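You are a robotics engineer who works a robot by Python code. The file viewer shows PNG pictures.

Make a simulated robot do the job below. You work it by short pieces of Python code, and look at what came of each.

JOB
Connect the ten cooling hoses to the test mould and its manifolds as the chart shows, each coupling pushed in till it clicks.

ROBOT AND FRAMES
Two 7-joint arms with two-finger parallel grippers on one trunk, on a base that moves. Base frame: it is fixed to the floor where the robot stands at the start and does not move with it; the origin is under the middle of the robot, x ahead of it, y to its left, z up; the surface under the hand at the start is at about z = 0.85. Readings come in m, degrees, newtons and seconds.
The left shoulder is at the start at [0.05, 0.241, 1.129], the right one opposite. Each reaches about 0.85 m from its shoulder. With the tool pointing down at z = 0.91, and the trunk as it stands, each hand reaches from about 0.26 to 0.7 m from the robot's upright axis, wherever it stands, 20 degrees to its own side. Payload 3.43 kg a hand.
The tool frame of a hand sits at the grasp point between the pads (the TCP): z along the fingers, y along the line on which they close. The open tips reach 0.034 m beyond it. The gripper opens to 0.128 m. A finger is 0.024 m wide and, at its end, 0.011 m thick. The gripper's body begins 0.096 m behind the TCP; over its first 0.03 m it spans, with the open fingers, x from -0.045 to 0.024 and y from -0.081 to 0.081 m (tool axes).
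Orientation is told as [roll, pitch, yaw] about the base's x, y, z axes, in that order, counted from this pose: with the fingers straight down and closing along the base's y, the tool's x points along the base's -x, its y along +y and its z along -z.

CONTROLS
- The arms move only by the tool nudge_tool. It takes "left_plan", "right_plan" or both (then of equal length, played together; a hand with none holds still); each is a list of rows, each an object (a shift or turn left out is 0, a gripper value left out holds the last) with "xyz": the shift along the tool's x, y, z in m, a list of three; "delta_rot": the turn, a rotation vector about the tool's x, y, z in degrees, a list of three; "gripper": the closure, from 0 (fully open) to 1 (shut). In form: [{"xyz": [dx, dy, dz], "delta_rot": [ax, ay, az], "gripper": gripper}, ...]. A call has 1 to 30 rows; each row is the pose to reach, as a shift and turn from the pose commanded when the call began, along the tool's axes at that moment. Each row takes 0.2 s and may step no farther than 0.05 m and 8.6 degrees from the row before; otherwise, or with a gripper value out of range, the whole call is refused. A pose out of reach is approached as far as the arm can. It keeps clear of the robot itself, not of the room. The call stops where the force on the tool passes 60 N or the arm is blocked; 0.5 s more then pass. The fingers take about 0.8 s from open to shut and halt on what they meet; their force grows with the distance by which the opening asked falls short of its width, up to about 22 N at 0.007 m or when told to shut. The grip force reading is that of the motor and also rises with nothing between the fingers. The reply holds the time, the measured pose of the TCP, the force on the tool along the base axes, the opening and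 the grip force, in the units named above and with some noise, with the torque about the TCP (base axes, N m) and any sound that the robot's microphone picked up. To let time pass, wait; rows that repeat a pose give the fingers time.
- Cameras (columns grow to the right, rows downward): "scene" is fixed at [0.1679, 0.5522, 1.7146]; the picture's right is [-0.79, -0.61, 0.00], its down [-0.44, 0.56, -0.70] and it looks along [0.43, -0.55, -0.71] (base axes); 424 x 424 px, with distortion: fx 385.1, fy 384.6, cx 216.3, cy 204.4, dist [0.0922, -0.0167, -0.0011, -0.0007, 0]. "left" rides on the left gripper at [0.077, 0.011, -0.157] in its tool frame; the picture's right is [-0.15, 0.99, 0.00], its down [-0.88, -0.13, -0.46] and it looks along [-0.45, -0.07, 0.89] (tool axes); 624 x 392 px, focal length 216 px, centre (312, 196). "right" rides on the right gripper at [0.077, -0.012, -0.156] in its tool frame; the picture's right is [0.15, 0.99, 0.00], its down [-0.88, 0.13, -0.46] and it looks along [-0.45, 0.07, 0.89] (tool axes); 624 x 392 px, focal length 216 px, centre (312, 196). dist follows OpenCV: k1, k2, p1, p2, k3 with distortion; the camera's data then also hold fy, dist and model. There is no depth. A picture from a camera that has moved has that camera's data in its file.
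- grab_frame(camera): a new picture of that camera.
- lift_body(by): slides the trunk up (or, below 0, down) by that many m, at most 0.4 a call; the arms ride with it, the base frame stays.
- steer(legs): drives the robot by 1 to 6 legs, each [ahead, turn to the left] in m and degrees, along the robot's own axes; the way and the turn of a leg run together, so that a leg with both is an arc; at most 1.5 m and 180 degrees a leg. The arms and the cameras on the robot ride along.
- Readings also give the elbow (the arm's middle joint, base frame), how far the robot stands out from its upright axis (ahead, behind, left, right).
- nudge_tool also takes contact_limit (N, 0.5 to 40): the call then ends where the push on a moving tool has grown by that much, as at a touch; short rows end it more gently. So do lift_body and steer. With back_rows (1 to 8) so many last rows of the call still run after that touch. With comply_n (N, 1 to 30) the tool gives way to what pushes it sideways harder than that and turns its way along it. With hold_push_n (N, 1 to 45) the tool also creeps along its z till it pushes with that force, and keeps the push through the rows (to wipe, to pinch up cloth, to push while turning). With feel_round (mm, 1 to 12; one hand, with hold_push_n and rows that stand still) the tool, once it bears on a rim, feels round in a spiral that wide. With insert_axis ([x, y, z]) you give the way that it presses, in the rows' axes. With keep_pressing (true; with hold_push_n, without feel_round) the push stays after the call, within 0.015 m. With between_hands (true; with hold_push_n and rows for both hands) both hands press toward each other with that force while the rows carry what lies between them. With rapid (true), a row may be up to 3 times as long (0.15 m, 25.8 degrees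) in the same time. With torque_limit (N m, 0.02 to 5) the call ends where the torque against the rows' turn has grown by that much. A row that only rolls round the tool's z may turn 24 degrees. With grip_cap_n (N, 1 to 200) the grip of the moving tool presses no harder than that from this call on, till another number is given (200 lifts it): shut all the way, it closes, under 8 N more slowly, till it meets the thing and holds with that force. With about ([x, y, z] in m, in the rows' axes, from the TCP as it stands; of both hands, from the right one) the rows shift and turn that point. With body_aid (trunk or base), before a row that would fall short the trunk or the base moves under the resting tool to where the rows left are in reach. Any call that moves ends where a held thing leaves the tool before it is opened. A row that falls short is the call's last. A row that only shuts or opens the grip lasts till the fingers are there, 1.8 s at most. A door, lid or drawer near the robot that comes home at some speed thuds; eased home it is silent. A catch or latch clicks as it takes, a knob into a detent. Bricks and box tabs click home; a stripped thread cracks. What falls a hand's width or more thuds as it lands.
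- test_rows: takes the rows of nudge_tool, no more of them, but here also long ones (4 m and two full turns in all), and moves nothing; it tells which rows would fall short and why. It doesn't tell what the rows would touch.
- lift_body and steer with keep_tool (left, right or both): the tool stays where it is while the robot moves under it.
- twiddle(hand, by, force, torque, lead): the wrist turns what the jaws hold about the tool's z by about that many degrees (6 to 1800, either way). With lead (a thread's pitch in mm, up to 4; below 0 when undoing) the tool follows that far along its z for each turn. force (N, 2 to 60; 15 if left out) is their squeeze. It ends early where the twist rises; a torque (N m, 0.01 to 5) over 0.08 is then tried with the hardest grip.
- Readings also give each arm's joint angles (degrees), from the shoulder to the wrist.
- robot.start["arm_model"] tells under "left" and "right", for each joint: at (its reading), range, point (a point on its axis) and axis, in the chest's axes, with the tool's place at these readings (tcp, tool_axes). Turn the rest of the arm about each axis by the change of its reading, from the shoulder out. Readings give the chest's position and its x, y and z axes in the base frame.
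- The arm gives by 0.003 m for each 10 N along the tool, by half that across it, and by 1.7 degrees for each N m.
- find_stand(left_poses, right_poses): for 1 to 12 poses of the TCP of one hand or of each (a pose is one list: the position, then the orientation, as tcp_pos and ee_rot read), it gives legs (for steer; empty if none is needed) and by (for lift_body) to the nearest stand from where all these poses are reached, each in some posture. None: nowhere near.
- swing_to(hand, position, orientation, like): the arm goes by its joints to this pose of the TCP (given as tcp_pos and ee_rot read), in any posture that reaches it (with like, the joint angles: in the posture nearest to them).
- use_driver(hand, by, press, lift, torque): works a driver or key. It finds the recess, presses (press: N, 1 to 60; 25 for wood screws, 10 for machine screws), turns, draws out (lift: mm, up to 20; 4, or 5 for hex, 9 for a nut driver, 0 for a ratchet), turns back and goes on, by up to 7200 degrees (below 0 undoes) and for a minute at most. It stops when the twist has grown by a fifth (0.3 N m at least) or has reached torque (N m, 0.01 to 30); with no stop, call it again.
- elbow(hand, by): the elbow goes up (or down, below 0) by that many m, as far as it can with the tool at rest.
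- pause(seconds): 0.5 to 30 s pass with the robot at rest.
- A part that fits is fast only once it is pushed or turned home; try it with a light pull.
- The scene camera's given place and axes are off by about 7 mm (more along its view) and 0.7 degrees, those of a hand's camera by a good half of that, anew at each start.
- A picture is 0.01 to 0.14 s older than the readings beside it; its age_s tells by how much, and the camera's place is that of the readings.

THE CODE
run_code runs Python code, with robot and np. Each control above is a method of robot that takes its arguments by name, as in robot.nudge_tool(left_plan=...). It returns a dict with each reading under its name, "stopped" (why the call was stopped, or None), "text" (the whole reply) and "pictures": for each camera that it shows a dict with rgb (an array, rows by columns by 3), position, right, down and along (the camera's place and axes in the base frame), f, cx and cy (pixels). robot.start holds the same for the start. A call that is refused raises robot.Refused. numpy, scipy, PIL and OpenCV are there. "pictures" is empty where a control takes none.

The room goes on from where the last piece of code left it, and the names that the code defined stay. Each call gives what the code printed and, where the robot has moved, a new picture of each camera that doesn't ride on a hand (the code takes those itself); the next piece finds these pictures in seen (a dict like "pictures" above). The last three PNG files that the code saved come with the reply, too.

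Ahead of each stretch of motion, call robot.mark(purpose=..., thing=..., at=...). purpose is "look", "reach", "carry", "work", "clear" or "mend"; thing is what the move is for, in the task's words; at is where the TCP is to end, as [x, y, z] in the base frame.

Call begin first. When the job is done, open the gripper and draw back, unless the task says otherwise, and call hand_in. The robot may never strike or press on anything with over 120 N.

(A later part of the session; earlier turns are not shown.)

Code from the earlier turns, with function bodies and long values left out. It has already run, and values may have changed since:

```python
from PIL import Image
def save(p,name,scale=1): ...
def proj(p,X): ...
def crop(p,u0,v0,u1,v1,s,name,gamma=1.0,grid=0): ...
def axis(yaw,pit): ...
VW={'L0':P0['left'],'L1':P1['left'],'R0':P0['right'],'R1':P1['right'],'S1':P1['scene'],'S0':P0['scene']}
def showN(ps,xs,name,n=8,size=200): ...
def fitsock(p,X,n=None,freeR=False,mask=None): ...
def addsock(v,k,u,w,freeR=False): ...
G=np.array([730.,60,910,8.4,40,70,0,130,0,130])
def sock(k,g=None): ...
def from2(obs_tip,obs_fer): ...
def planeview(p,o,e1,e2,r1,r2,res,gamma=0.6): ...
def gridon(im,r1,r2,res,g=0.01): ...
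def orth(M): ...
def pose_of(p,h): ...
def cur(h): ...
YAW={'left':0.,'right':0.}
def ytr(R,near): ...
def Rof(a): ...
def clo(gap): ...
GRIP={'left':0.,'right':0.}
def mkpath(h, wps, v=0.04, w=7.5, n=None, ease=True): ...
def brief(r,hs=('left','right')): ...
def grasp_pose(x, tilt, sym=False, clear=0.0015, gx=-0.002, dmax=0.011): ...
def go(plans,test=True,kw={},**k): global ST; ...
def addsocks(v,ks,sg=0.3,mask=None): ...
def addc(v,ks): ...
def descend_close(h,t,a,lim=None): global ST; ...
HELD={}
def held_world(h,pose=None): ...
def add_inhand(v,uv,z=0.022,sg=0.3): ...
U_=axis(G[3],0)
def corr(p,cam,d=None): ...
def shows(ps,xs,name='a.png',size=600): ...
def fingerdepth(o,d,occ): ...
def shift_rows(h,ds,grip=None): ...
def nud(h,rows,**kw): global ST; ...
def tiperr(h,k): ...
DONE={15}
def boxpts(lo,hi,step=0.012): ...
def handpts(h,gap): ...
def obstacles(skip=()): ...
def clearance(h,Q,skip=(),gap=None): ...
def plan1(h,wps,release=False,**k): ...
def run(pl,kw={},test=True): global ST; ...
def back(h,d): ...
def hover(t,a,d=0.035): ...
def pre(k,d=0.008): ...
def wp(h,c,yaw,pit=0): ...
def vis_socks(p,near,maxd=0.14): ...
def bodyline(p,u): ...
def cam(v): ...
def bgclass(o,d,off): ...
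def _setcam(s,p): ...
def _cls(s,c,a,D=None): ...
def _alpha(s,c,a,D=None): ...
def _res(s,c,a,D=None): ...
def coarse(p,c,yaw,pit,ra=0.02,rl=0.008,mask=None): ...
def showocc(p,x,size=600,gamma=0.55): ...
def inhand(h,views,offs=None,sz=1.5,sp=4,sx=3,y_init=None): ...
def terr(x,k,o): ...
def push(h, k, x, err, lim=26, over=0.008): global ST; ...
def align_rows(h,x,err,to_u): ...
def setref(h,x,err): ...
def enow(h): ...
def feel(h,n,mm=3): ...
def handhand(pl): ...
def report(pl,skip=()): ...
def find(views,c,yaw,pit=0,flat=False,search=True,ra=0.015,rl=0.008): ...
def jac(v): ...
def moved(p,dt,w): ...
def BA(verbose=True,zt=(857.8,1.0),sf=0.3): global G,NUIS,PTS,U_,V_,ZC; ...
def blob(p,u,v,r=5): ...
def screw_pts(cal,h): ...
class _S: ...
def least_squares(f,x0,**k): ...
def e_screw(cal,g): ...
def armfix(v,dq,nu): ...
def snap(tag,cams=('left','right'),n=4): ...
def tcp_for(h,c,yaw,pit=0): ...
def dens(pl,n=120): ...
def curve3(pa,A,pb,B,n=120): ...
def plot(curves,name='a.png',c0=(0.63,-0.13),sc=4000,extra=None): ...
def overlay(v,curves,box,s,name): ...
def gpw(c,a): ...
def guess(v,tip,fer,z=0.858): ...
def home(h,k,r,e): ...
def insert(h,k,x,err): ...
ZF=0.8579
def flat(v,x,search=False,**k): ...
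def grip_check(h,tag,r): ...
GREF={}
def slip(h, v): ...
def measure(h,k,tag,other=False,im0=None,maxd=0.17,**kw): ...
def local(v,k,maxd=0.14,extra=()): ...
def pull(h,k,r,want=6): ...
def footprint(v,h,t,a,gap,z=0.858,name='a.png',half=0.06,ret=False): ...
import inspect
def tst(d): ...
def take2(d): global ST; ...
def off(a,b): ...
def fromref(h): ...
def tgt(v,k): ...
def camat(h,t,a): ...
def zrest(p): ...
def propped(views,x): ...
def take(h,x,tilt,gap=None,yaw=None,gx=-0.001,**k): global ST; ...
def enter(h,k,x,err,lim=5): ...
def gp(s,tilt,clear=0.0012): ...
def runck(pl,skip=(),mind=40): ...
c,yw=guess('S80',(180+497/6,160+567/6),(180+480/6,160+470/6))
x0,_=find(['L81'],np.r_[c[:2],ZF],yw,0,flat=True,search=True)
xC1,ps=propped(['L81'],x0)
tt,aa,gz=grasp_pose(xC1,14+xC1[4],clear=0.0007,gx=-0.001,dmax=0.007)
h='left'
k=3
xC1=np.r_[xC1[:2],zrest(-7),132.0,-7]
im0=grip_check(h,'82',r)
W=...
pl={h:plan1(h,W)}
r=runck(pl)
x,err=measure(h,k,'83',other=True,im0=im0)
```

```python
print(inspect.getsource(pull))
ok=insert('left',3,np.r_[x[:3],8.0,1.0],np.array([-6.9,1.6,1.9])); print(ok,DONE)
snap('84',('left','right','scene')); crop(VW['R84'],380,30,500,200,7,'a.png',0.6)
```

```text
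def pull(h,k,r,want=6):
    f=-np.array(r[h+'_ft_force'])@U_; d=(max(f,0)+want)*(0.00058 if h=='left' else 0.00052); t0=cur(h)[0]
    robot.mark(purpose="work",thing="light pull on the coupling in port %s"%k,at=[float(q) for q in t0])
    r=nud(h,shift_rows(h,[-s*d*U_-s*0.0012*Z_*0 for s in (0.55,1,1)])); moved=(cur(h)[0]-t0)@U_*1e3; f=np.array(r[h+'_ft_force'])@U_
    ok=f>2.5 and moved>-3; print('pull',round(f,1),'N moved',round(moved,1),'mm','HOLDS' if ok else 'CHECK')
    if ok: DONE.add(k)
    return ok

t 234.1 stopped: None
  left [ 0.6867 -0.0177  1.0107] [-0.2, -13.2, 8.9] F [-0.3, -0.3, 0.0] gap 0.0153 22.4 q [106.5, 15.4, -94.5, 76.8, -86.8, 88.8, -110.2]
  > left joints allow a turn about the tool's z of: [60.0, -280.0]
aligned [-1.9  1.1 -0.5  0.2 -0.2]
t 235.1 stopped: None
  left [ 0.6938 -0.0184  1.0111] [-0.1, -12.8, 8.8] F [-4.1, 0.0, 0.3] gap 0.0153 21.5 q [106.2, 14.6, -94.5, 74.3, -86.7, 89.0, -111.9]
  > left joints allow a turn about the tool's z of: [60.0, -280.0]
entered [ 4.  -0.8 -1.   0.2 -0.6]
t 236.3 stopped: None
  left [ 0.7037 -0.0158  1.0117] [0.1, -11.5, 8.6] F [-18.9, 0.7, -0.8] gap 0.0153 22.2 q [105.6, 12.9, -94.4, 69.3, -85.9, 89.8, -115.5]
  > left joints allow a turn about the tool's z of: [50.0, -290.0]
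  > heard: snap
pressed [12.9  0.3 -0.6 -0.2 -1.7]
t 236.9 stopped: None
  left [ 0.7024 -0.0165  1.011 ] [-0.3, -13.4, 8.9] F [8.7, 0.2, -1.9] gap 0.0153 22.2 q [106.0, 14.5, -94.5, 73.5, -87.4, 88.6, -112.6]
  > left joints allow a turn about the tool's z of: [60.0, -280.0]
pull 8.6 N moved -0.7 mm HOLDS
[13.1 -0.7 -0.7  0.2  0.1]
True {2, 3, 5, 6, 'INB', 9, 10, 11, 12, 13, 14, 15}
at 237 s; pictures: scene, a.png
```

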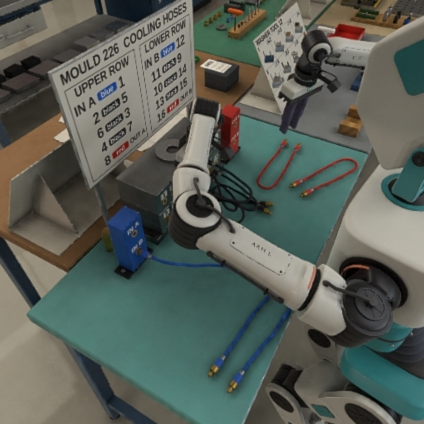

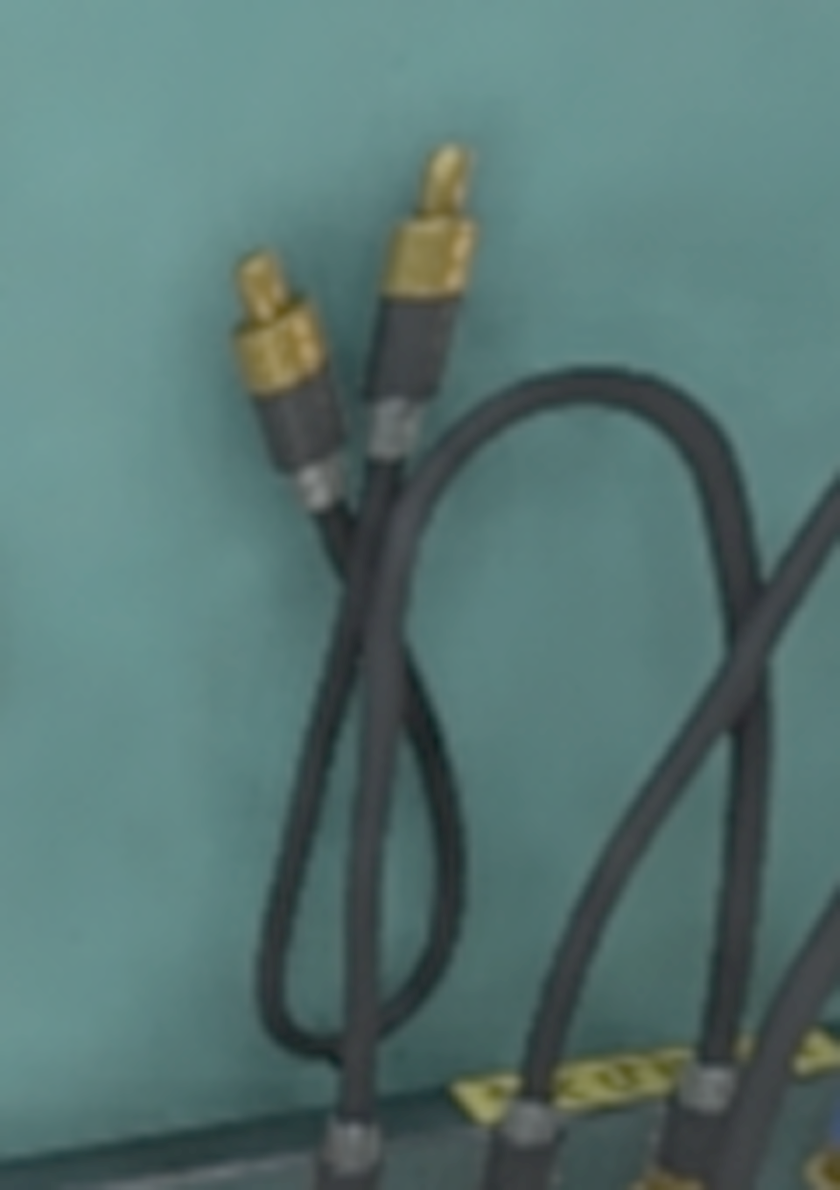

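```python
c,yw=guess('R84',(380+450/7,30+148/7),(380+393/7,30+425/7)); xE1,p1=find(['R84','R60'],np.r_[c[:2],0.859],yw,0,flat=False,search=True)
c,yw=guess('R84',(380+257/7,30+255/7),(380+320/7,30+485/7)); xE2,p2=find(['R84','R60'],np.r_[c[:2],ZF],yw,0,flat=True,search=True)
for t,a in (((0.57,0.20,1.06),(22,10)),((0.57,0.20,1.06),(12,10)),((0.56,0.22,1.07),(30,10))):
    p=camat('left',t,a); out=[]
    for k in (4,7):
        u,v=proj(p,sock(k)-0.01*U_)[0]; out.append('%d:(%.0f,%.0f|%.0f)'%(k,u,v,bodyline(p,np.array([u]))[0]))
    a_=(G[3],5); tl=pre(4,-0.012)-Rof([*a_,0])@[0,0,0.028]
    print(t,a,out,handhand({'right':([0],np.array([np.r_[tl,a_,0,1]])),'left':([0],np.array([np.r_[t,a,0,1]]))}))
for tl_ in (0,5):
    a_=(G[3],tl_); tl=pre(4,-0.02)-Rof([*a_,0])@[0,0,0.028]
    tst({'left':[back('left',0.036),(np.array([0.57,0.20,1.06]),(22,10),None)],'right':[(np.array([0.60,-0.3,1.06]),(-10,10),None),(np.array([0.60,-0.2,1.06]),(0,10),None),(tl,a_,None)]})
```

```text
found [   0.557    -0.1769    0.8565 -179.4865   -0.6946] 0.0061
found [   0.5682   -0.1965    0.8579 -151.5403    0.    ] 0.0064
(0.57, 0.2, 1.06) (22, 10) ['4:(95,224|292)', '7:(-7,220|400)'] hands 123mm@0
(0.57, 0.2, 1.06) (12, 10) ['4:(129,248|289)', '7:(49,254|400)'] hands 121mm@0
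(0.56, 0.22, 1.07) (30, 10) ['4:(55,197|400)', '7:(-66,179|400)'] hands 144mm@0
hands 106mm@5 every row is in reach
hands 107mm@5 every row is in reach
at 237 s; pictures: scene
```

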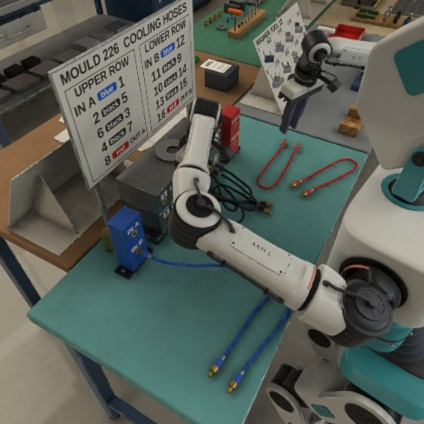

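```python
WL=[back('left',0.036),(np.array([0.645,0.04,1.06]),(10,11),None),(np.array([0.57,0.19,1.06]),(14,10),None)]
WR=[(np.array([0.555,-0.30,1.04]),(-95,4),None),(np.array([0.532,-0.20,0.995]),(-165,0),None),(np.array([0.532,-0.177,0.955]),(-179,0),None)]
pl={'left':plan1('left',WL,release=True),'right':plan1('right',WR,w=8.2)}
robot.mark(purpose="reach",thing="coupling of the black hose for 4-7",at=[0.55,-0.177,0.886])
r=runck(pl,(3,)); snap('85',('left','right','scene')); save(VW['R85'],'b.png',2); save(VW['L85'],'c.png',2); crop(VW['S85'],170,160,310,260,7,'a.png',0.7)
```

```text
left 10 ['finger-c2 8mm@0', 'finger-mould 13mm@0', 'finger-c5 45mm@0', 'finger-c11 74mm@0', 'finger-c12 74mm@0']
right 22 ['cam-c6 117mm@21', 'cam-c5 119mm@21', 'cam-mould 121mm@21', 'body-c5 150mm@21', 'body-c6 154mm@21']
hands 166mm@2
t 242.6 stopped: None
  left [0.5672 0.1909 1.0623] [0.0, -9.6, 13.8] F [0.2, -0.4, -0.1] gap 0.0309 0.0 q [114.6, 56.0, -89.3, 109.5, -78.8, 101.6, -112.2]
  right [ 0.5301 -0.1767  0.9562] [0.0, 0.1, -178.9] F [-0.2, -0.3, 0.5] gap 0.031 0.1 q [118.4, 29.2, -111.5, 110.9, -68.9, 75.7, 73.3]
  > left joints allow a turn about the tool's z of: [60.0, -290.0]
  > right joints allow a turn about the tool's z of: [120.0, -250.0]
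at 243 s; pictures: scene, b.png, c.png, a.png
```

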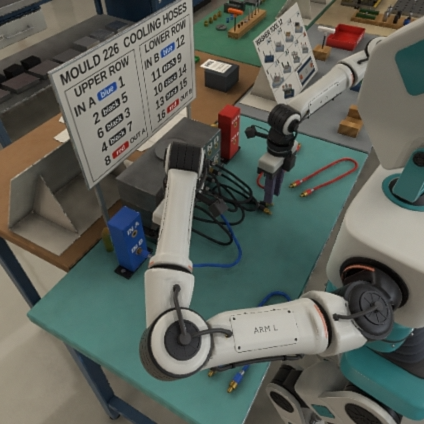

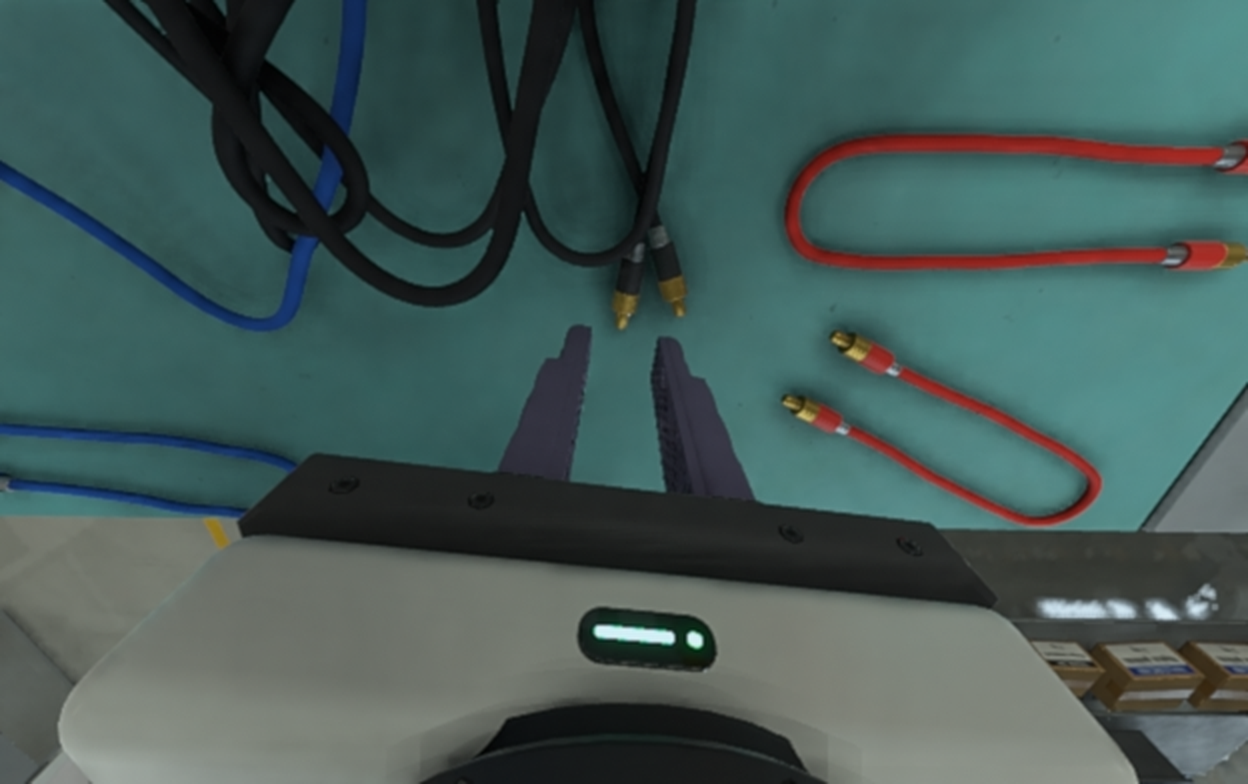

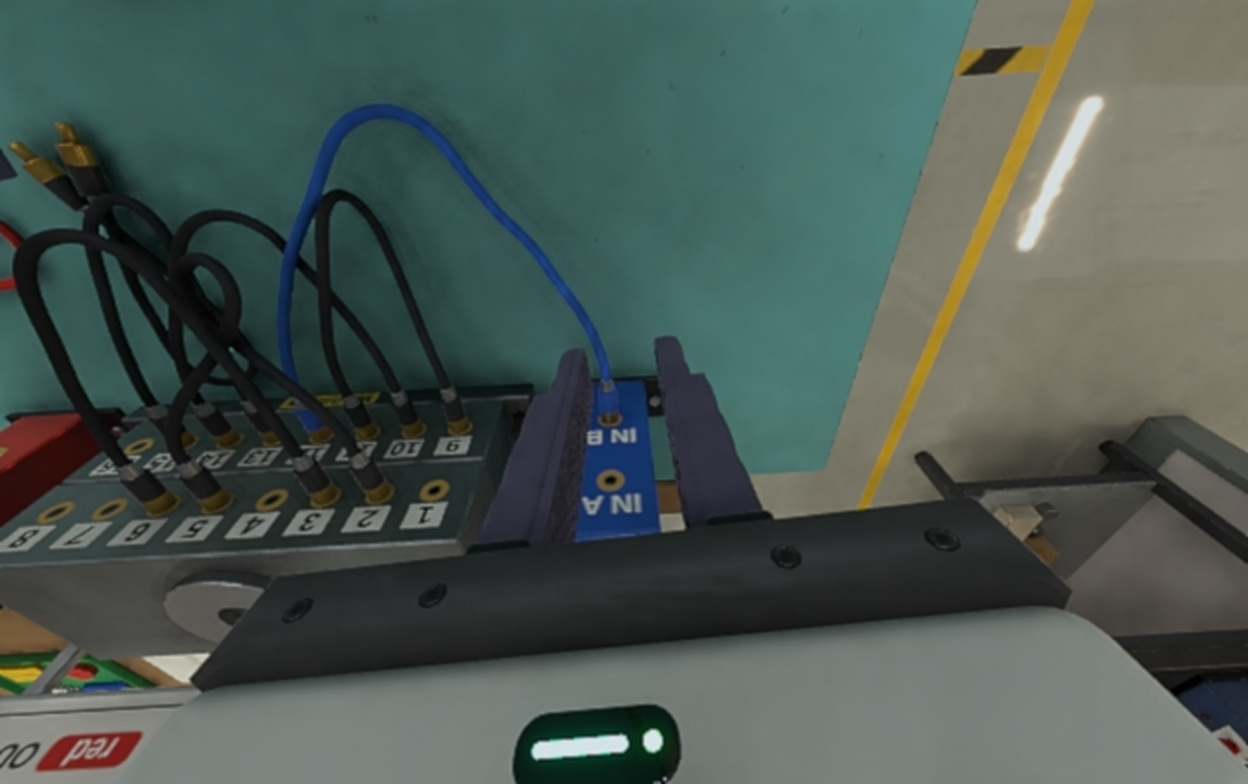

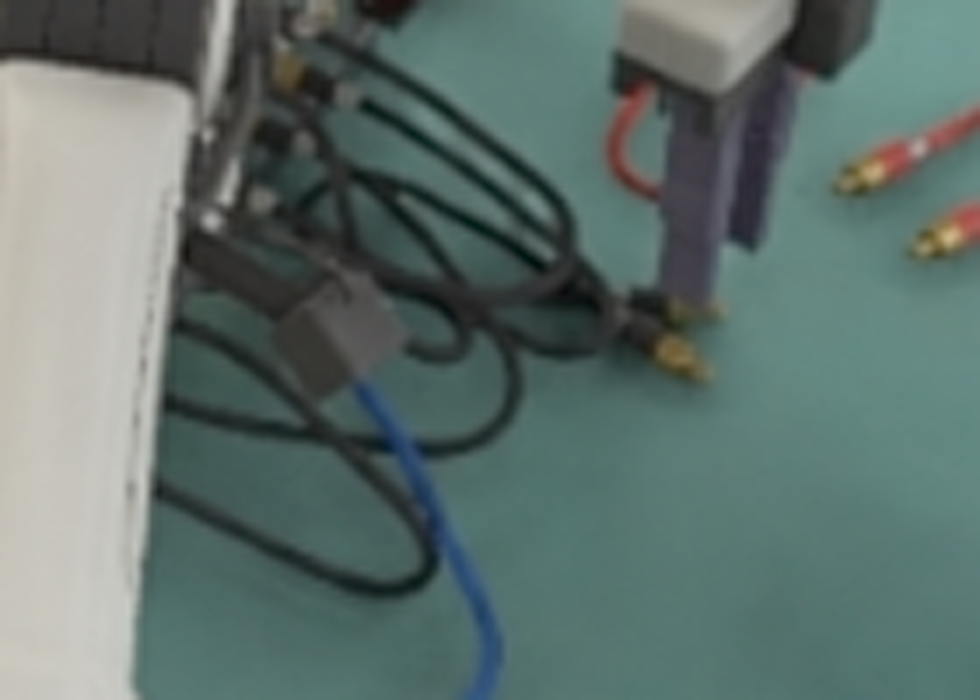

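```python
xE1,_=find(['R85','R84'],np.r_[xE1[:2],0.859],xE1[3],0,flat=False,search=False); xE1b,ps=propped(['R85'],xE1); xE2=flat('R85',xE2)
def ray(p,uv): 
    d=p['along']+(uv[0]-p['cx'])/p['f']*p['right']+(uv[1]-p['cy'])/p['f']*p['down']; return d/np.linalg.norm(d)
def match(va,A,vb,B,zs=np.arange(0.852,1.01,0.001)):
    pa,pb=cam(va),cam(vb); B=np.array(B,float); s=np.linspace(0,len(B)-1,400); Bd=np.stack([np.interp(s,np.arange(len(B)),B[:,i]) for i in (0,1)],1); out=[]
    for uv in A:
        d=ray(pa,uv); X=pa['position']+d*((zs-pa['position'][2])/d[2])[:,None]; q=proj(pb,X); D=np.linalg.norm(q[:,None]-Bd[None],axis=2).min(1); i=D.argmin(); out.append(np.r_[X[i],D[i]])
    return np.array(out)
A=np.array([(535,225),(555,248),(585,259),(615,253),(638,232),(652,195)])/2
B=[(380+x/7,30+y/7) for x,y in [(375,800),(380,700),(385,580),(420,490),(480,420),(580,385),(670,405),(725,480),(750,600),(745,750)]]
print(match('R85',A,'R84',B,np.arange(0.86,0.92,0.001)).round(3))
t,a,gz=grasp_pose(xE1b,0,clear=0.001,gx=0.004); footprint('R85','right',t,a,0.022,z=0.858)
```

```text
found [   0.5572   -0.1772    0.8572 -180.9067   -4.1199] 0.0068
[   0.5581   -0.1771 -180.9121   -4.794 ] 0.00699
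[   0.5582   -0.1771 -180.9321   -4.0439] 0.00697
[   0.5582   -0.1771 -180.9037   -4.5303] 0.00698
found [   0.5688   -0.1962    0.8579 -151.1433    0.    ] 0.0066
[[ 0.579 -0.122  0.878  0.036]
 [ 0.568 -0.133  0.875  0.033]
 [ 0.565 -0.15   0.872  0.163]
 [ 0.57  -0.166  0.871  0.149]
 [ 0.584 -0.177  0.876  0.175]
 [ 0.603 -0.181  0.881  0.177]]
at 243 s; pictures: a.png
```

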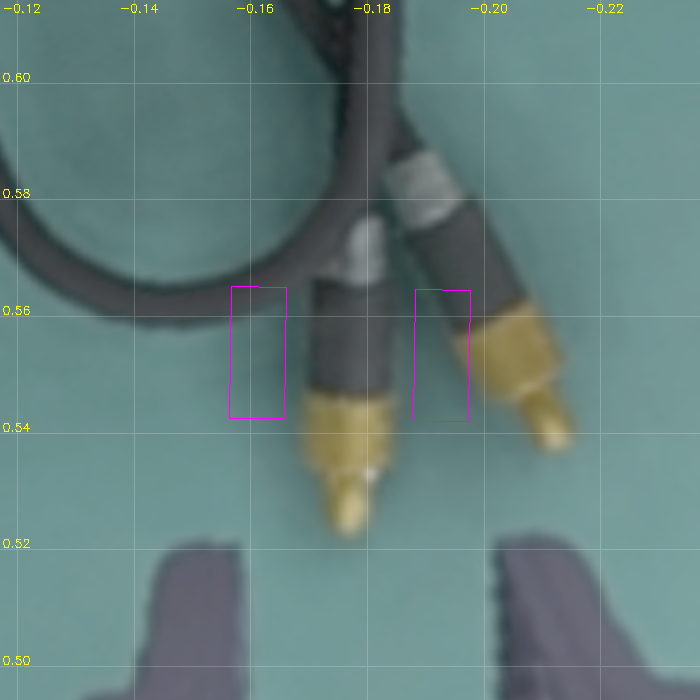

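```python
h='right'; xE1=np.r_[0.5580,-0.1771,zrest(-4.3),-180.9,-4.3]; al=axis(xE1[3],0); g=clo(0.0215)
t3,a3,gz=grasp_pose(xE1,2,clear=0.001,gx=0.001,dmax=0.008); print(t3,a3,gz)
t1=t3+0.020*al+[0,0,0.001]
rows,Q=mkpath(h,[(t1+[0,0,0.02],a3,g),(t1,a3,g),(t3,a3,g)],v=0.016,w=5); print(Q[:,:5].round(4))
robot.mark(purpose="reach",thing="coupling of the black hose for 4-7",at=[float(q) for q in t3])
r=run({h:(rows,Q)}); snap('86',(h,)); crop(VW['R86'],240,110,380,250,6,'a.png',0.6); xE1,ps=propped(['R86'],xE1)
```

```text
[ 0.5579 -0.1771  0.8856] (np.float64(-180.9), 2) 0.026000000000000002
[[   0.5336   -0.1769    0.9478 -179.4134    0.5535]
 [   0.536    -0.1769    0.9329 -180.2474    1.3651]
 [   0.5375   -0.1768    0.9179 -180.7713    1.8748]
 [   0.5379   -0.1768    0.9028 -180.9       2.    ]
 [   0.5379   -0.1768    0.8876 -180.9       2.    ]
 [   0.5519   -0.177     0.8856 -180.9       2.    ]
 [   0.5579   -0.1771    0.8856 -180.9       2.    ]]
t 244.4 stopped: None
  right [ 0.5565 -0.1783  0.884 ] [0.0, -2.1, 179.2] F [-2.8, 0.4, 1.6] gap 0.0218 0.2 q [110.3, 26.0, -116.9, 103.9, -73.4, 69.9, 71.1]
  > right joints allow a turn about the tool's z of: [120.0, -240.0]
[   0.5607   -0.1795 -180.9834   -3.616 ] 0.00852
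[   0.5607   -0.1795 -181.0164   -3.7005] 0.00851
[   0.5607   -0.1795 -181.0449   -3.6723] 0.00851
at 244 s; pictures: scene, a.png
```

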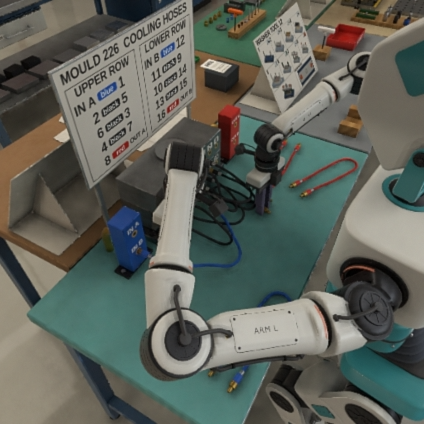

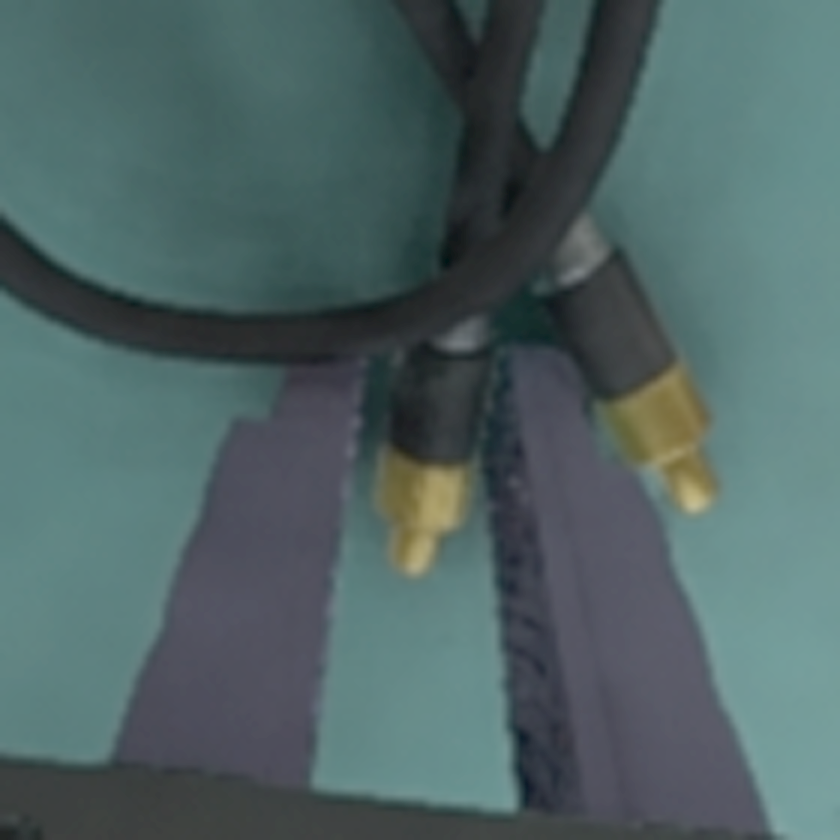

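```python
h='right'; tc,Rc=cur(h); print(Rc.T@(xE1[:3]-tc))
rows=shift_rows(h,[-0.003*al,-0.003*al]); rows[0]['gripper']=clo(0.0215); rows[1]['gripper']=1.0
r=nud(h,rows); GRIP[h]=1.0; YAW[h]=-180.9
tc,Rc=cur(h); gg=Rc.T@(xE1[:3]-tc); a_=Rc.T@axis(*xE1[3:]); print('in tool',gg,a_); gg[1]=0; gg[2]=0.5*(gg[2]+0.026)
HELD[h]=(gg,np.degrees(np.arctan2(a_[2],abs(a_[0]))),False); im0=grip_check(h,'87',r); Image.fromarray(im0).save('a.png')
W=[wp(h,(0.50,-0.172,0.862),-183,-3),wp(h,(0.43,-0.165,0.868),-183,-3),wp(h,(0.40,-0.175,0.93),-170,0),wp(h,(0.41,-0.19,0.99),-130,0)]
pl={h:plan1(h,W,v=0.03)}; report(pl); print(robot.test_rows(right_plan=pl[h][0])['text'][:400])
```

```text
[0.006  0.0011 0.0249]
t 245.1 stopped: None
  right [ 0.5588 -0.1772  0.8839] [-0.1, -2.1, 178.7] F [-3.0, 0.4, -0.1] gap 0.0152 22.2 q [110.1, 25.7, -116.8, 103.0, -73.2, 70.1, 71.0]
  > right joints allow a turn about the tool's z of: [120.0, -240.0]
in tool [0.0021 0.0024 0.0239] [-0.9946  0.0024  0.1037]
in hand [ 4.  -0.1 24.9] [ 5.9 -0.7] was [ 2.1  0.  24.9] 6.0 0.0094
right 14 ['cam-c6 47mm@0', 'cam-c5 55mm@0', 'cam-mould 88mm@0', 'body-c5 104mm@0', 'cam-c14 104mm@0']
hands 183mm@13
every row is in reach
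at 245 s; pictures: scene, a.png
```

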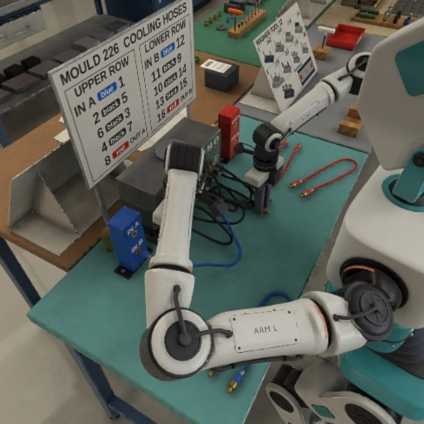

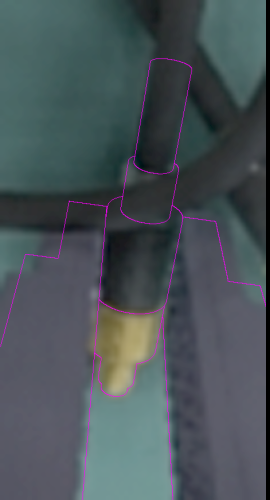

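```python
W=[wp(h,(0.50,-0.172,0.862),-183,-3),wp(h,(0.405,-0.162,0.868),-183,-3)]
pl={h:plan1(h,W,v=0.025)}
robot.mark(purpose="carry",thing="draw the black hose for 4-7 out from under the loop",at=[float(q) for q in W[-1][0]])
r=runck(pl); snap('88',('left','right','scene')); save(VW['R88'],'b.png',2); save(VW['L88'],'c.png',2); crop(VW['S88'],190,160,330,260,7,'a.png',0.7)
```

```text
right 8 ['cam-c6 45mm@0', 'cam-c5 53mm@0', 'cam-mould 85mm@0', 'body-c5 101mm@0', 'cam-c14 103mm@0']
hands 225mm@4
t 247.1 stopped: None
  right [ 0.4021 -0.1628  0.8935] [-0.1, -2.5, 176.9] F [-0.2, 0.1, -1.0] gap 0.0152 22.1 q [117.0, 25.3, -114.9, 133.6, -77.3, 64.1, 102.8]
  > right joints allow a turn about the tool's z of: [120.0, -270.0]
at 247 s; pictures: scene, b.png, c.png, a.png
```

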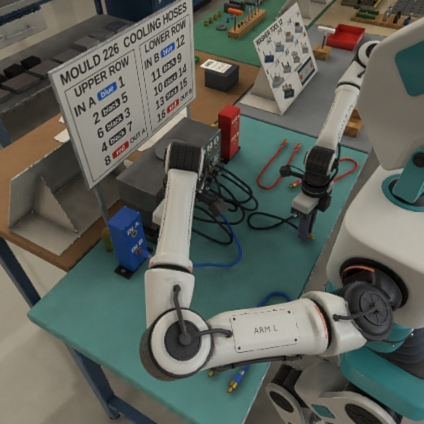

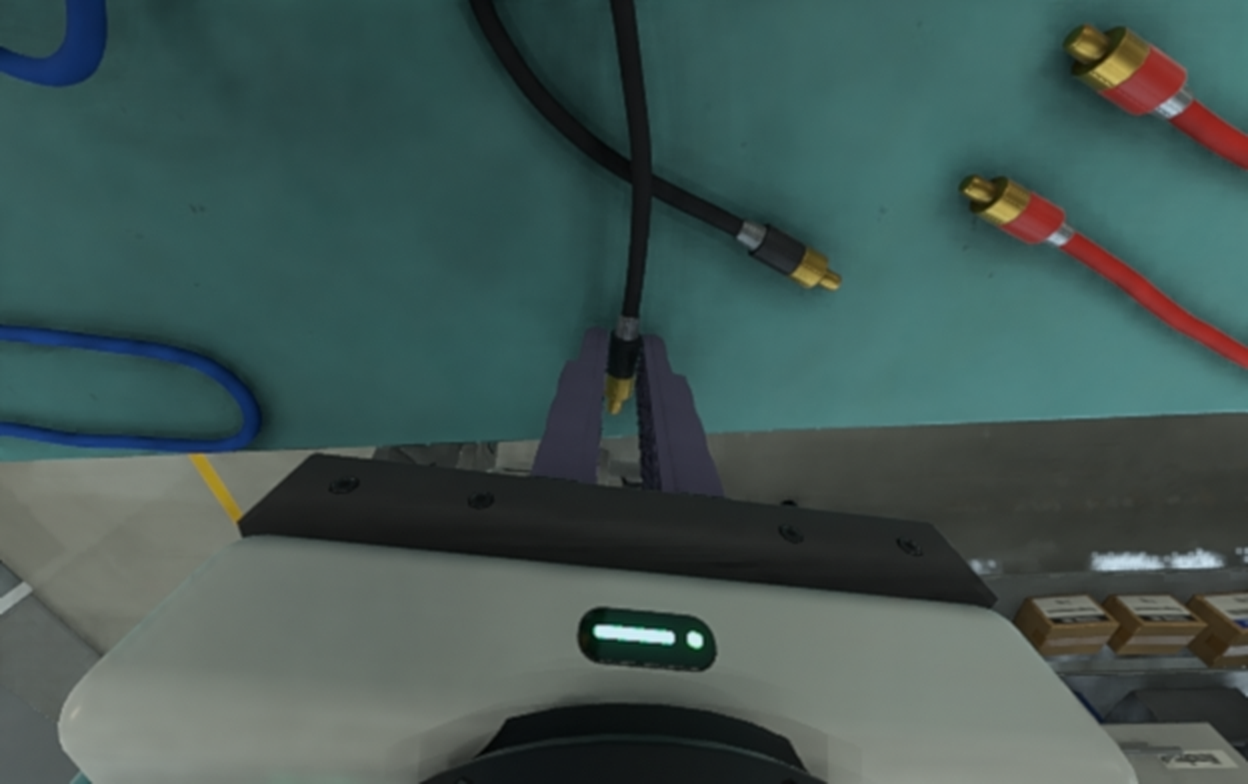

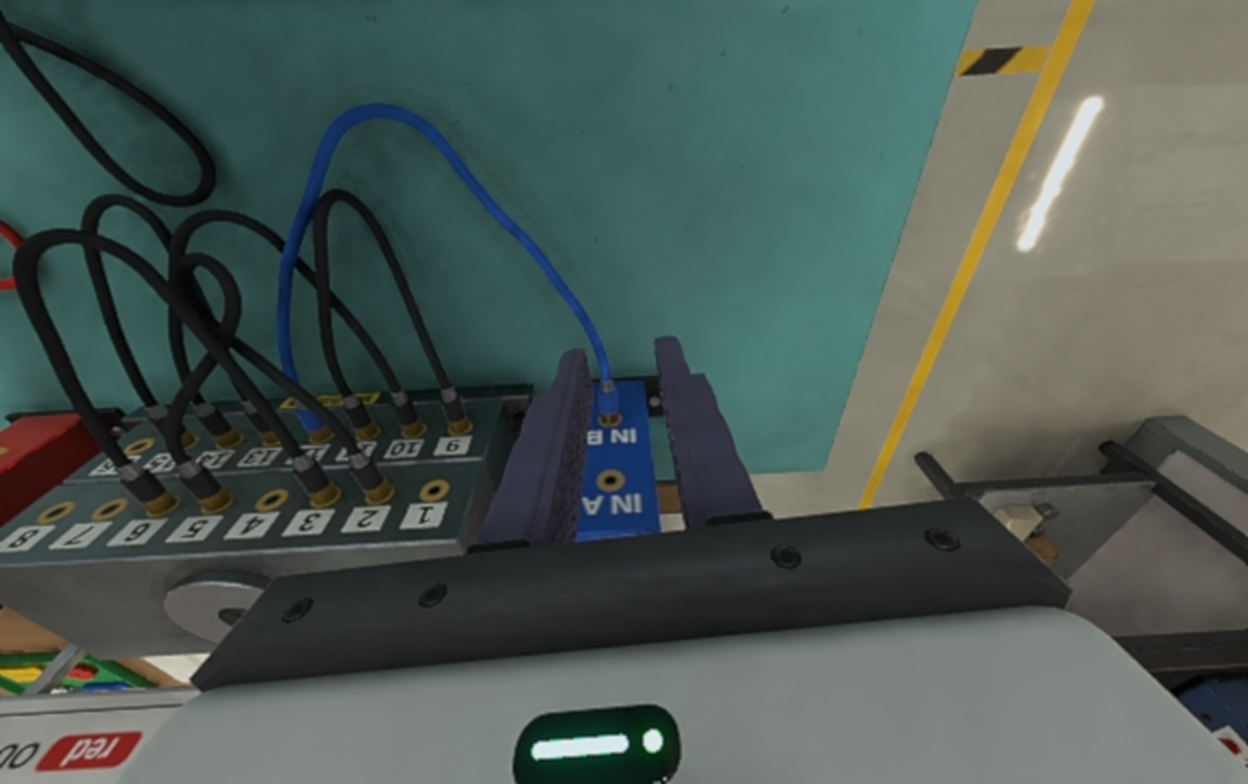

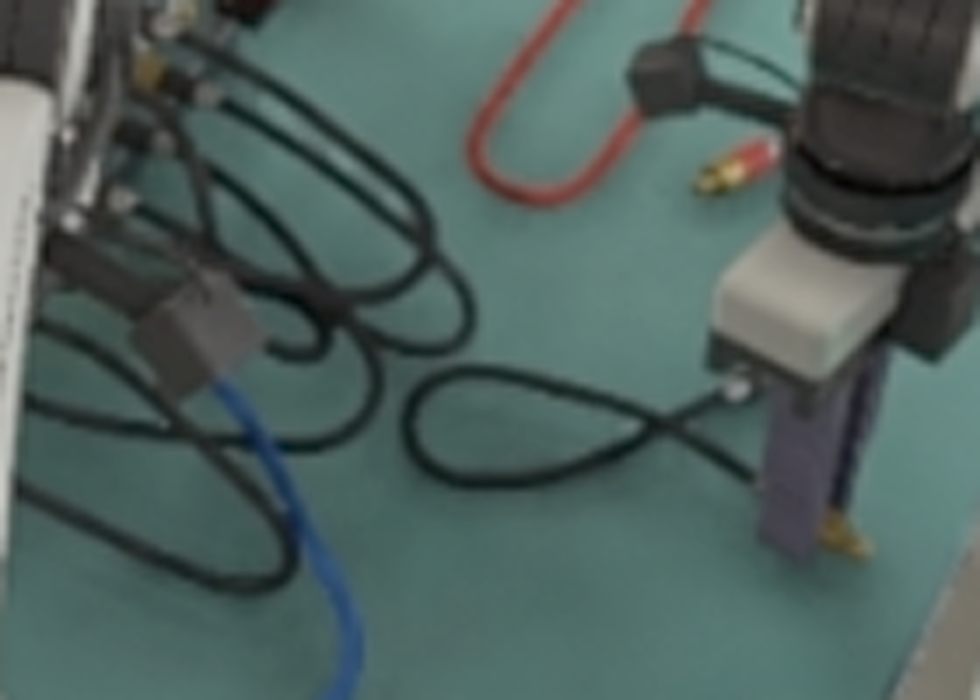

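```python
h='right'; k=4; snap('88b',(h,)); y,xx,ps=inhand(h,['R88b'],sz=0.3,sp=1); HELD[h]=(np.array([y[0],0,y[2]]),y[3],False); GREF[h]='R88b'; im0=showocc(ps[0],xx,500)
W=[wp(h,(0.402,-0.165,0.93),-165,-2),wp(h,(0.425,-0.15,0.99),-105,-3),wp(h,(0.495,-0.105,1.03),-48,-2),wp(h,(0.605,-0.070,1.042),-2),wp(h,pre(k,0.018)+[0,0,0.036],G[3]),wp(h,pre(k,0.008)+[0,0,0.010],G[3]),wp(h,pre(k,0.005),G[3])]
pl={h:plan1(h,W,w=8.2)}
robot.mark(purpose="carry",thing="black hose 4-7: first coupling to port 4",at=[float(q) for q in W[-1][0]])
r=runck(pl); x,err=measure(h,k,'89',other=True,im0=im0); save(VW['R89'],'c.png',2); save(VW['L89'],'b.png',2)
```

```text
in hand [ 3.7 -0.2 24.9] [ 6.7 -0.3] was [ 4.   0.  24.9] 5.9 0.0061
right 27 ['finger-c5 14mm@25', 'finger-c3 14mm@26', 'finger-mould 23mm@26', 'finger-c2 51mm@26', 'finger-c6 51mm@26']
hands 93mm@22
Traceback (most recent call last):
  File "code136", line 5, in <module>
    r=runck(pl); x,err=measure(h,k,'89',other=True,im0=im0); save(VW['R89'],'c.png',2); save(VW['L89'],'b.png',2)
  File "code127", line 3, in runck
    return run(pl)
  File "code27", line 14, in run
    if 'every row is in reach' not in tr['text']: raise RuntimeError(tr['text'])
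                                                  ^^^^^^^^^^^^^^^^^^^^^^^^^^^^^^
RuntimeError: right hand would fall short: row 24, 25, 26, 27 (row 24: joint 3, 7 at its end (1 is at the shoulder); short by 0.004 m and 41.0 degrees; another posture of the arm reaches the last pose; with body_aid the robot looks for a place from which the rows are in reach)
at 247 s; pictures: scene
```

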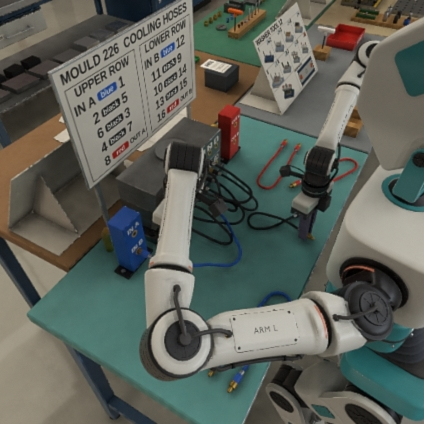

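```python
rows,Q=pl[h]; n1=18
r=run({h:(rows[:n1],Q[:n1])})
pl={h:plan1(h,[w for w in W[3:]],w=8.2)}
r=runck(pl); x,err=measure(h,k,'89',other=True,im0=im0); save(VW['R89'],'c.png',2); save(VW['L89'],'b.png',2)
```

```text
t 251.3 stopped: None
  right [ 0.5061 -0.1012  1.057 ] [-0.1, -5.1, -43.3] F [-0.7, 0.2, -1.5] gap 0.0152 21.8 q [112.0, 15.4, -84.2, 101.2, -70.5, 100.2, -48.8]
  > right joints allow a turn about the tool's z of: [270.0, -120.0]
right 10 ['finger-c5 14mm@8', 'finger-c3 14mm@9', 'finger-mould 23mm@9', 'finger-c2 51mm@9', 'finger-c6 51mm@9']
hands 93mm@4
t 254.1 stopped: None
  right [ 0.6974 -0.0563  1.0102] [0.3, -6.4, 8.1] F [0.4, 0.3, -0.4] gap 0.0152 21.7 q [101.1, -1.3, -86.6, 52.4, -87.6, 94.6, -134.0]
  > right joints allow a turn about the tool's z of: [310.0, -30.0]
R89 1:(-1.7,1.0) 7:(-1.3,0.0) 8:(-1.7,-0.1)
slip px [-0.02, -0.04]
as grasped [ 0.6981 -0.0571  0.9852  8.0913 -0.1125] [-5.2  1.3 -0.5]
in hand [ 4.  -0.5 25. ] [ 7.7 -0.2] was [ 3.7  0.  24.9] 6.7 0.0071
own view [ 0.6979 -0.0577  0.985   7.9226 -1.1805] [-5.5  0.7 -1.3]
L89 1:(-0.1,-0.6) 7:(-1.1,-0.3) 8:(-1.2,0.0)
in hand [ 4.4 -0.6 23.9] [ 6.5 -0.3] was [ 3.7  0.  24.9] 6.7 0.0071
two views [ 0.6974 -0.0579  0.9861  7.8152  0.0265] [-6.1  0.5  0.5]
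at 254 s; pictures: scene, a.png, c.png, b.png
```

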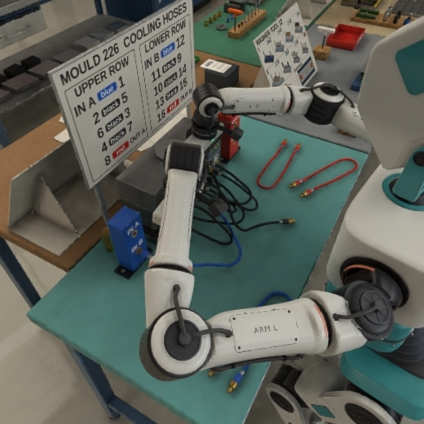

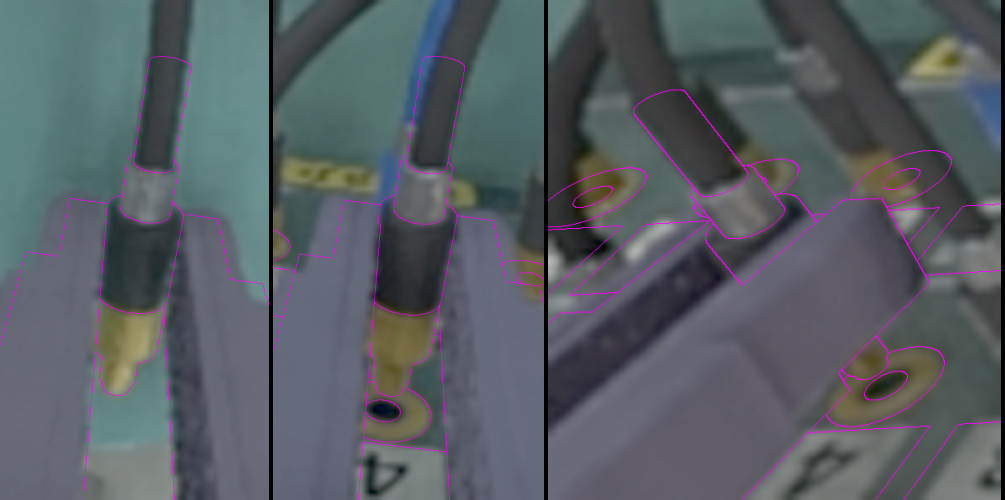

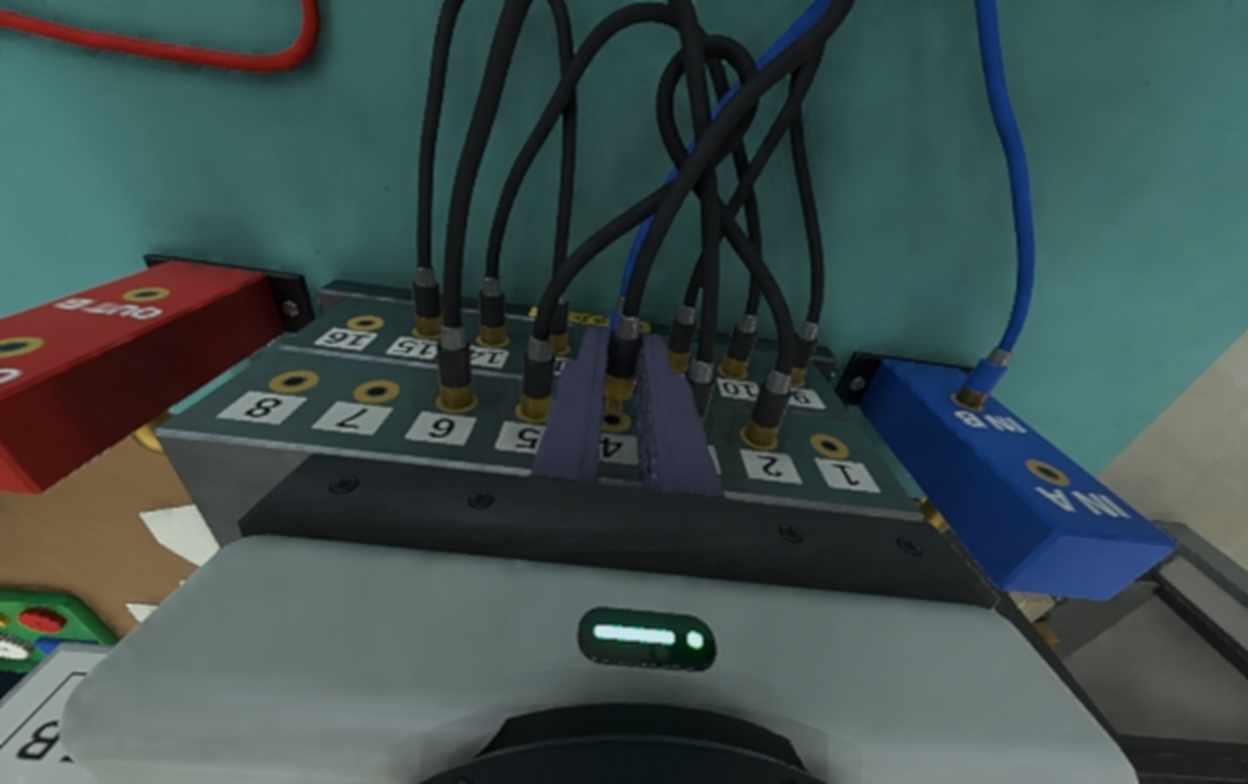

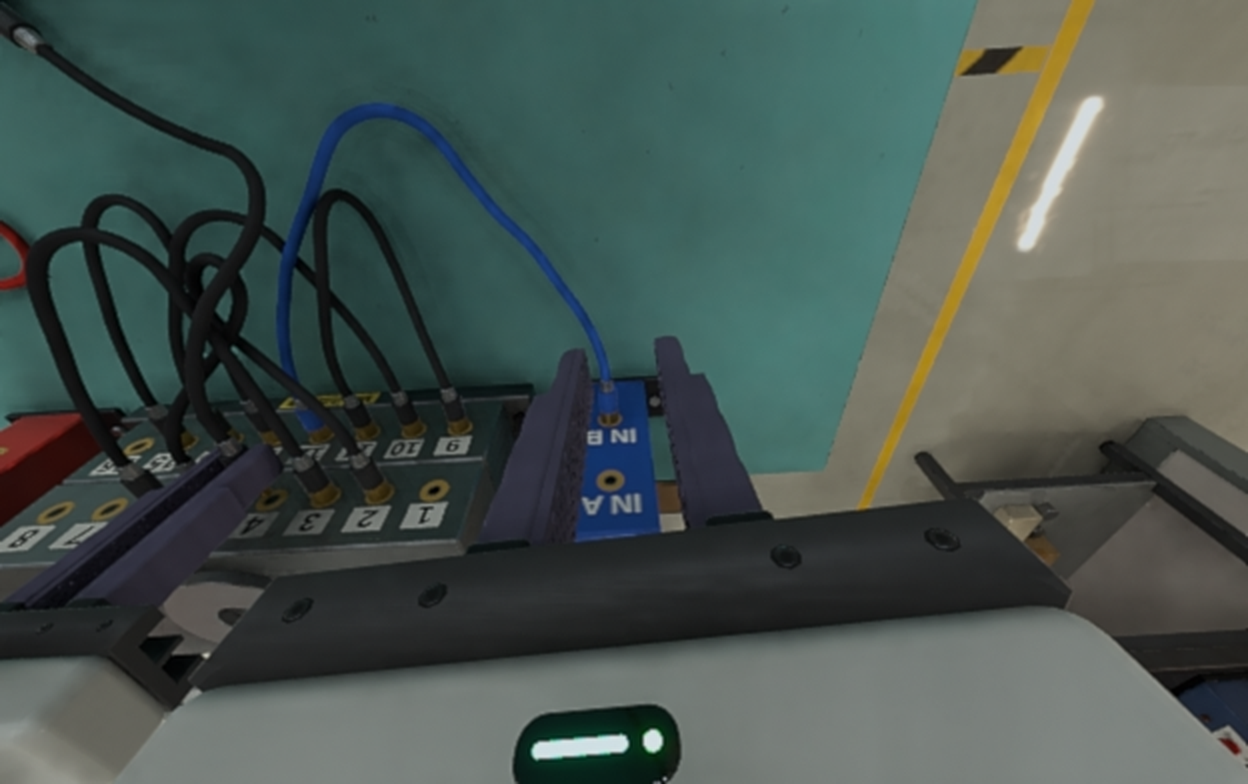

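```python
ok=insert('right',4,np.r_[x[:3],7.9,-0.2],np.array([-5.8,0.7,-0.1])); print(ok,DONE)
snap('90',('left','right','scene')); crop(VW['S90'],190,160,330,260,7,'a.png',0.7)
```

```text
t 255.2 stopped: None
  right [ 0.7073 -0.0564  1.01  ] [0.2, -6.1, 8.2] F [-3.0, 0.2, 0.2] gap 0.0152 22.1 q [101.1, -3.5, -86.7, 47.1, -87.6, 94.7, -137.1]
  > right joints allow a turn about the tool's z of: [310.0, -30.0]
entered [ 2.6  0.2  0.1 -0.3 -0.5]
t 256.3 stopped: None
  right [ 0.7172 -0.0548  1.0105] [0.1, -4.8, 8.4] F [-19.8, -3.9, -2.2] gap 0.0152 22.2 q [101.1, -8.2, -86.9, 36.7, -87.3, 95.8, -143.0]
  > right joints allow a turn about the tool's z of: [310.0, -20.0]
  > heard: snap
pressed [12.1  1.4 -0.5 -0.1 -1.9]
t 257.2 stopped: None
  right [ 0.7167 -0.0545  1.0096] [0.4, -6.8, 8.1] F [6.4, 3.2, -2.0] gap 0.0152 21.7 q [101.1, -4.4, -86.9, 44.8, -88.1, 94.0, -138.6]
  > right joints allow a turn about the tool's z of: [310.0, -30.0]
pull 6.8 N moved -0.2 mm HOLDS
[12.8  0.3 -0.9 -0.2  0.2]
True {2, 3, 4, 5, 6, 'INB', 9, 10, 11, 12, 13, 14, 15}
at 257 s; pictures: scene, a.png
```

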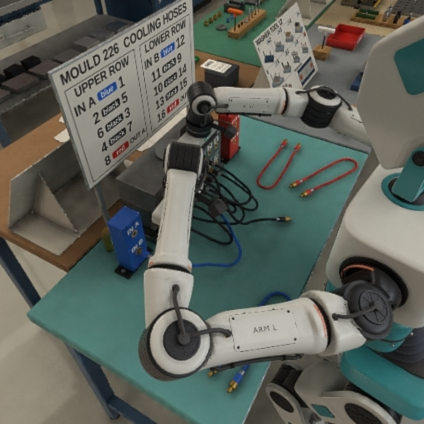

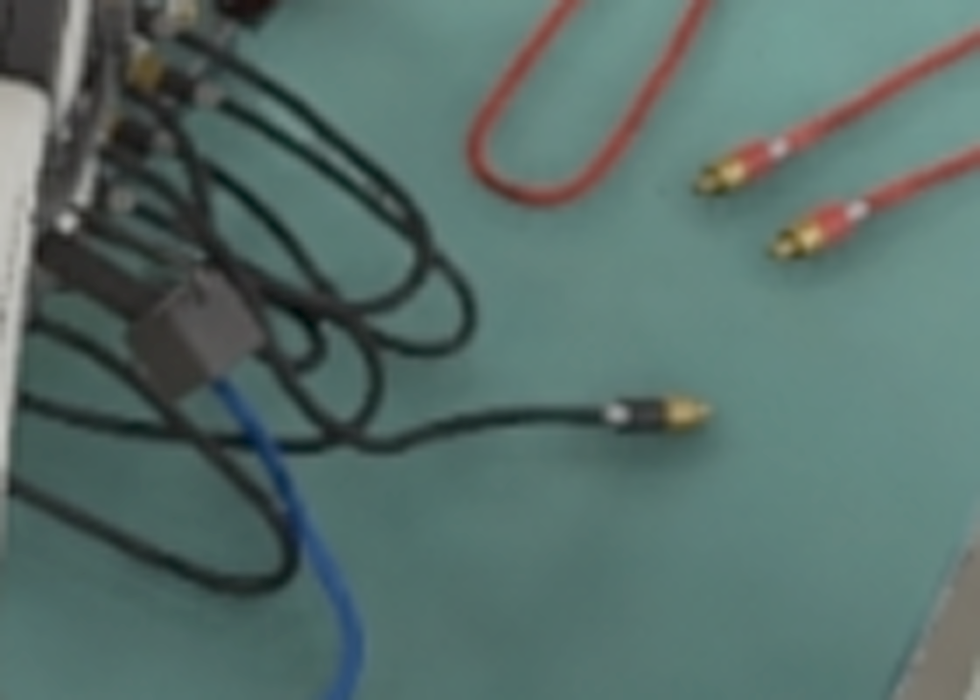

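```python
h='right'; c,yw=guess('S90',(190+712/7,160+410/7),(190+616/7,160+413/7)); print(c,yw)
xE2=np.r_[c[:2],ZF,yw,0]; tt,aa,_=grasp_pose(xE2,8,clear=0.0007,gx=-0.001)
W=[back(h,0.036),(np.array([0.635,-0.085,1.06]),(-12,7),None),(np.array([0.515,-0.135,1.03]),(-85,7),None),(hover(tt,aa,0.05),aa,None)]
pl={h:plan1(h,W,release=True,w=8.2)}
robot.mark(purpose="reach",thing="second coupling of the black hose 4-7",at=[float(q) for q in tt])
r=runck(pl,(4,)); snap('91',('left','right','scene')); save(VW['R91'],'b.png',2)
x0,_=find(['R91'],np.r_[c[:2],ZF],yw,0,flat=True,search=True); xE2,ps=propped(['R91'],x0); print(xE2)
tt,aa,gz=grasp_pose(xE2,12+xE2[4],clear=0.0007,gx=-0.001,dmax=0.007); print(tt,aa,gz)
Image.fromarray(np.hstack([showocc(ps[0],xE2,700),footprint('R91',h,tt,aa,0.031,z=0.86,ret=True)[:700]])).save('a.png')
```

```text
Traceback (most recent call last):
  File "code139", line 1, in <module>
    h='right'; c,yw=guess('S90',(190+712/7,160+410/7),(190+616/7,160+413/7)); print(c,yw)
                    ~~~~~^^^^^^^^^^^^^^^^^^^^^^^^^^^^^^^^^^^^^^^^^^^^^^^^^^^
  File "code57", line 3, in guess
    p=cam(v); a=hit(p,*tip,z); b=hit(p,*fer,z); d=(a-b)/np.linalg.norm(a-b); return b+0.015*d,np.degrees(np.arctan2(d[1],d[0]))
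                ~~~^^^^^^^^^^
  File "code2", line 20, in hit
    d=ray(p,u,v); o=np.array(p['position']); return o+d*(val-o[ax])/d[ax]
TypeError: ray() takes 2 positional arguments but 3 were given
at 257 s; pictures: none, as the robot has not moved
```

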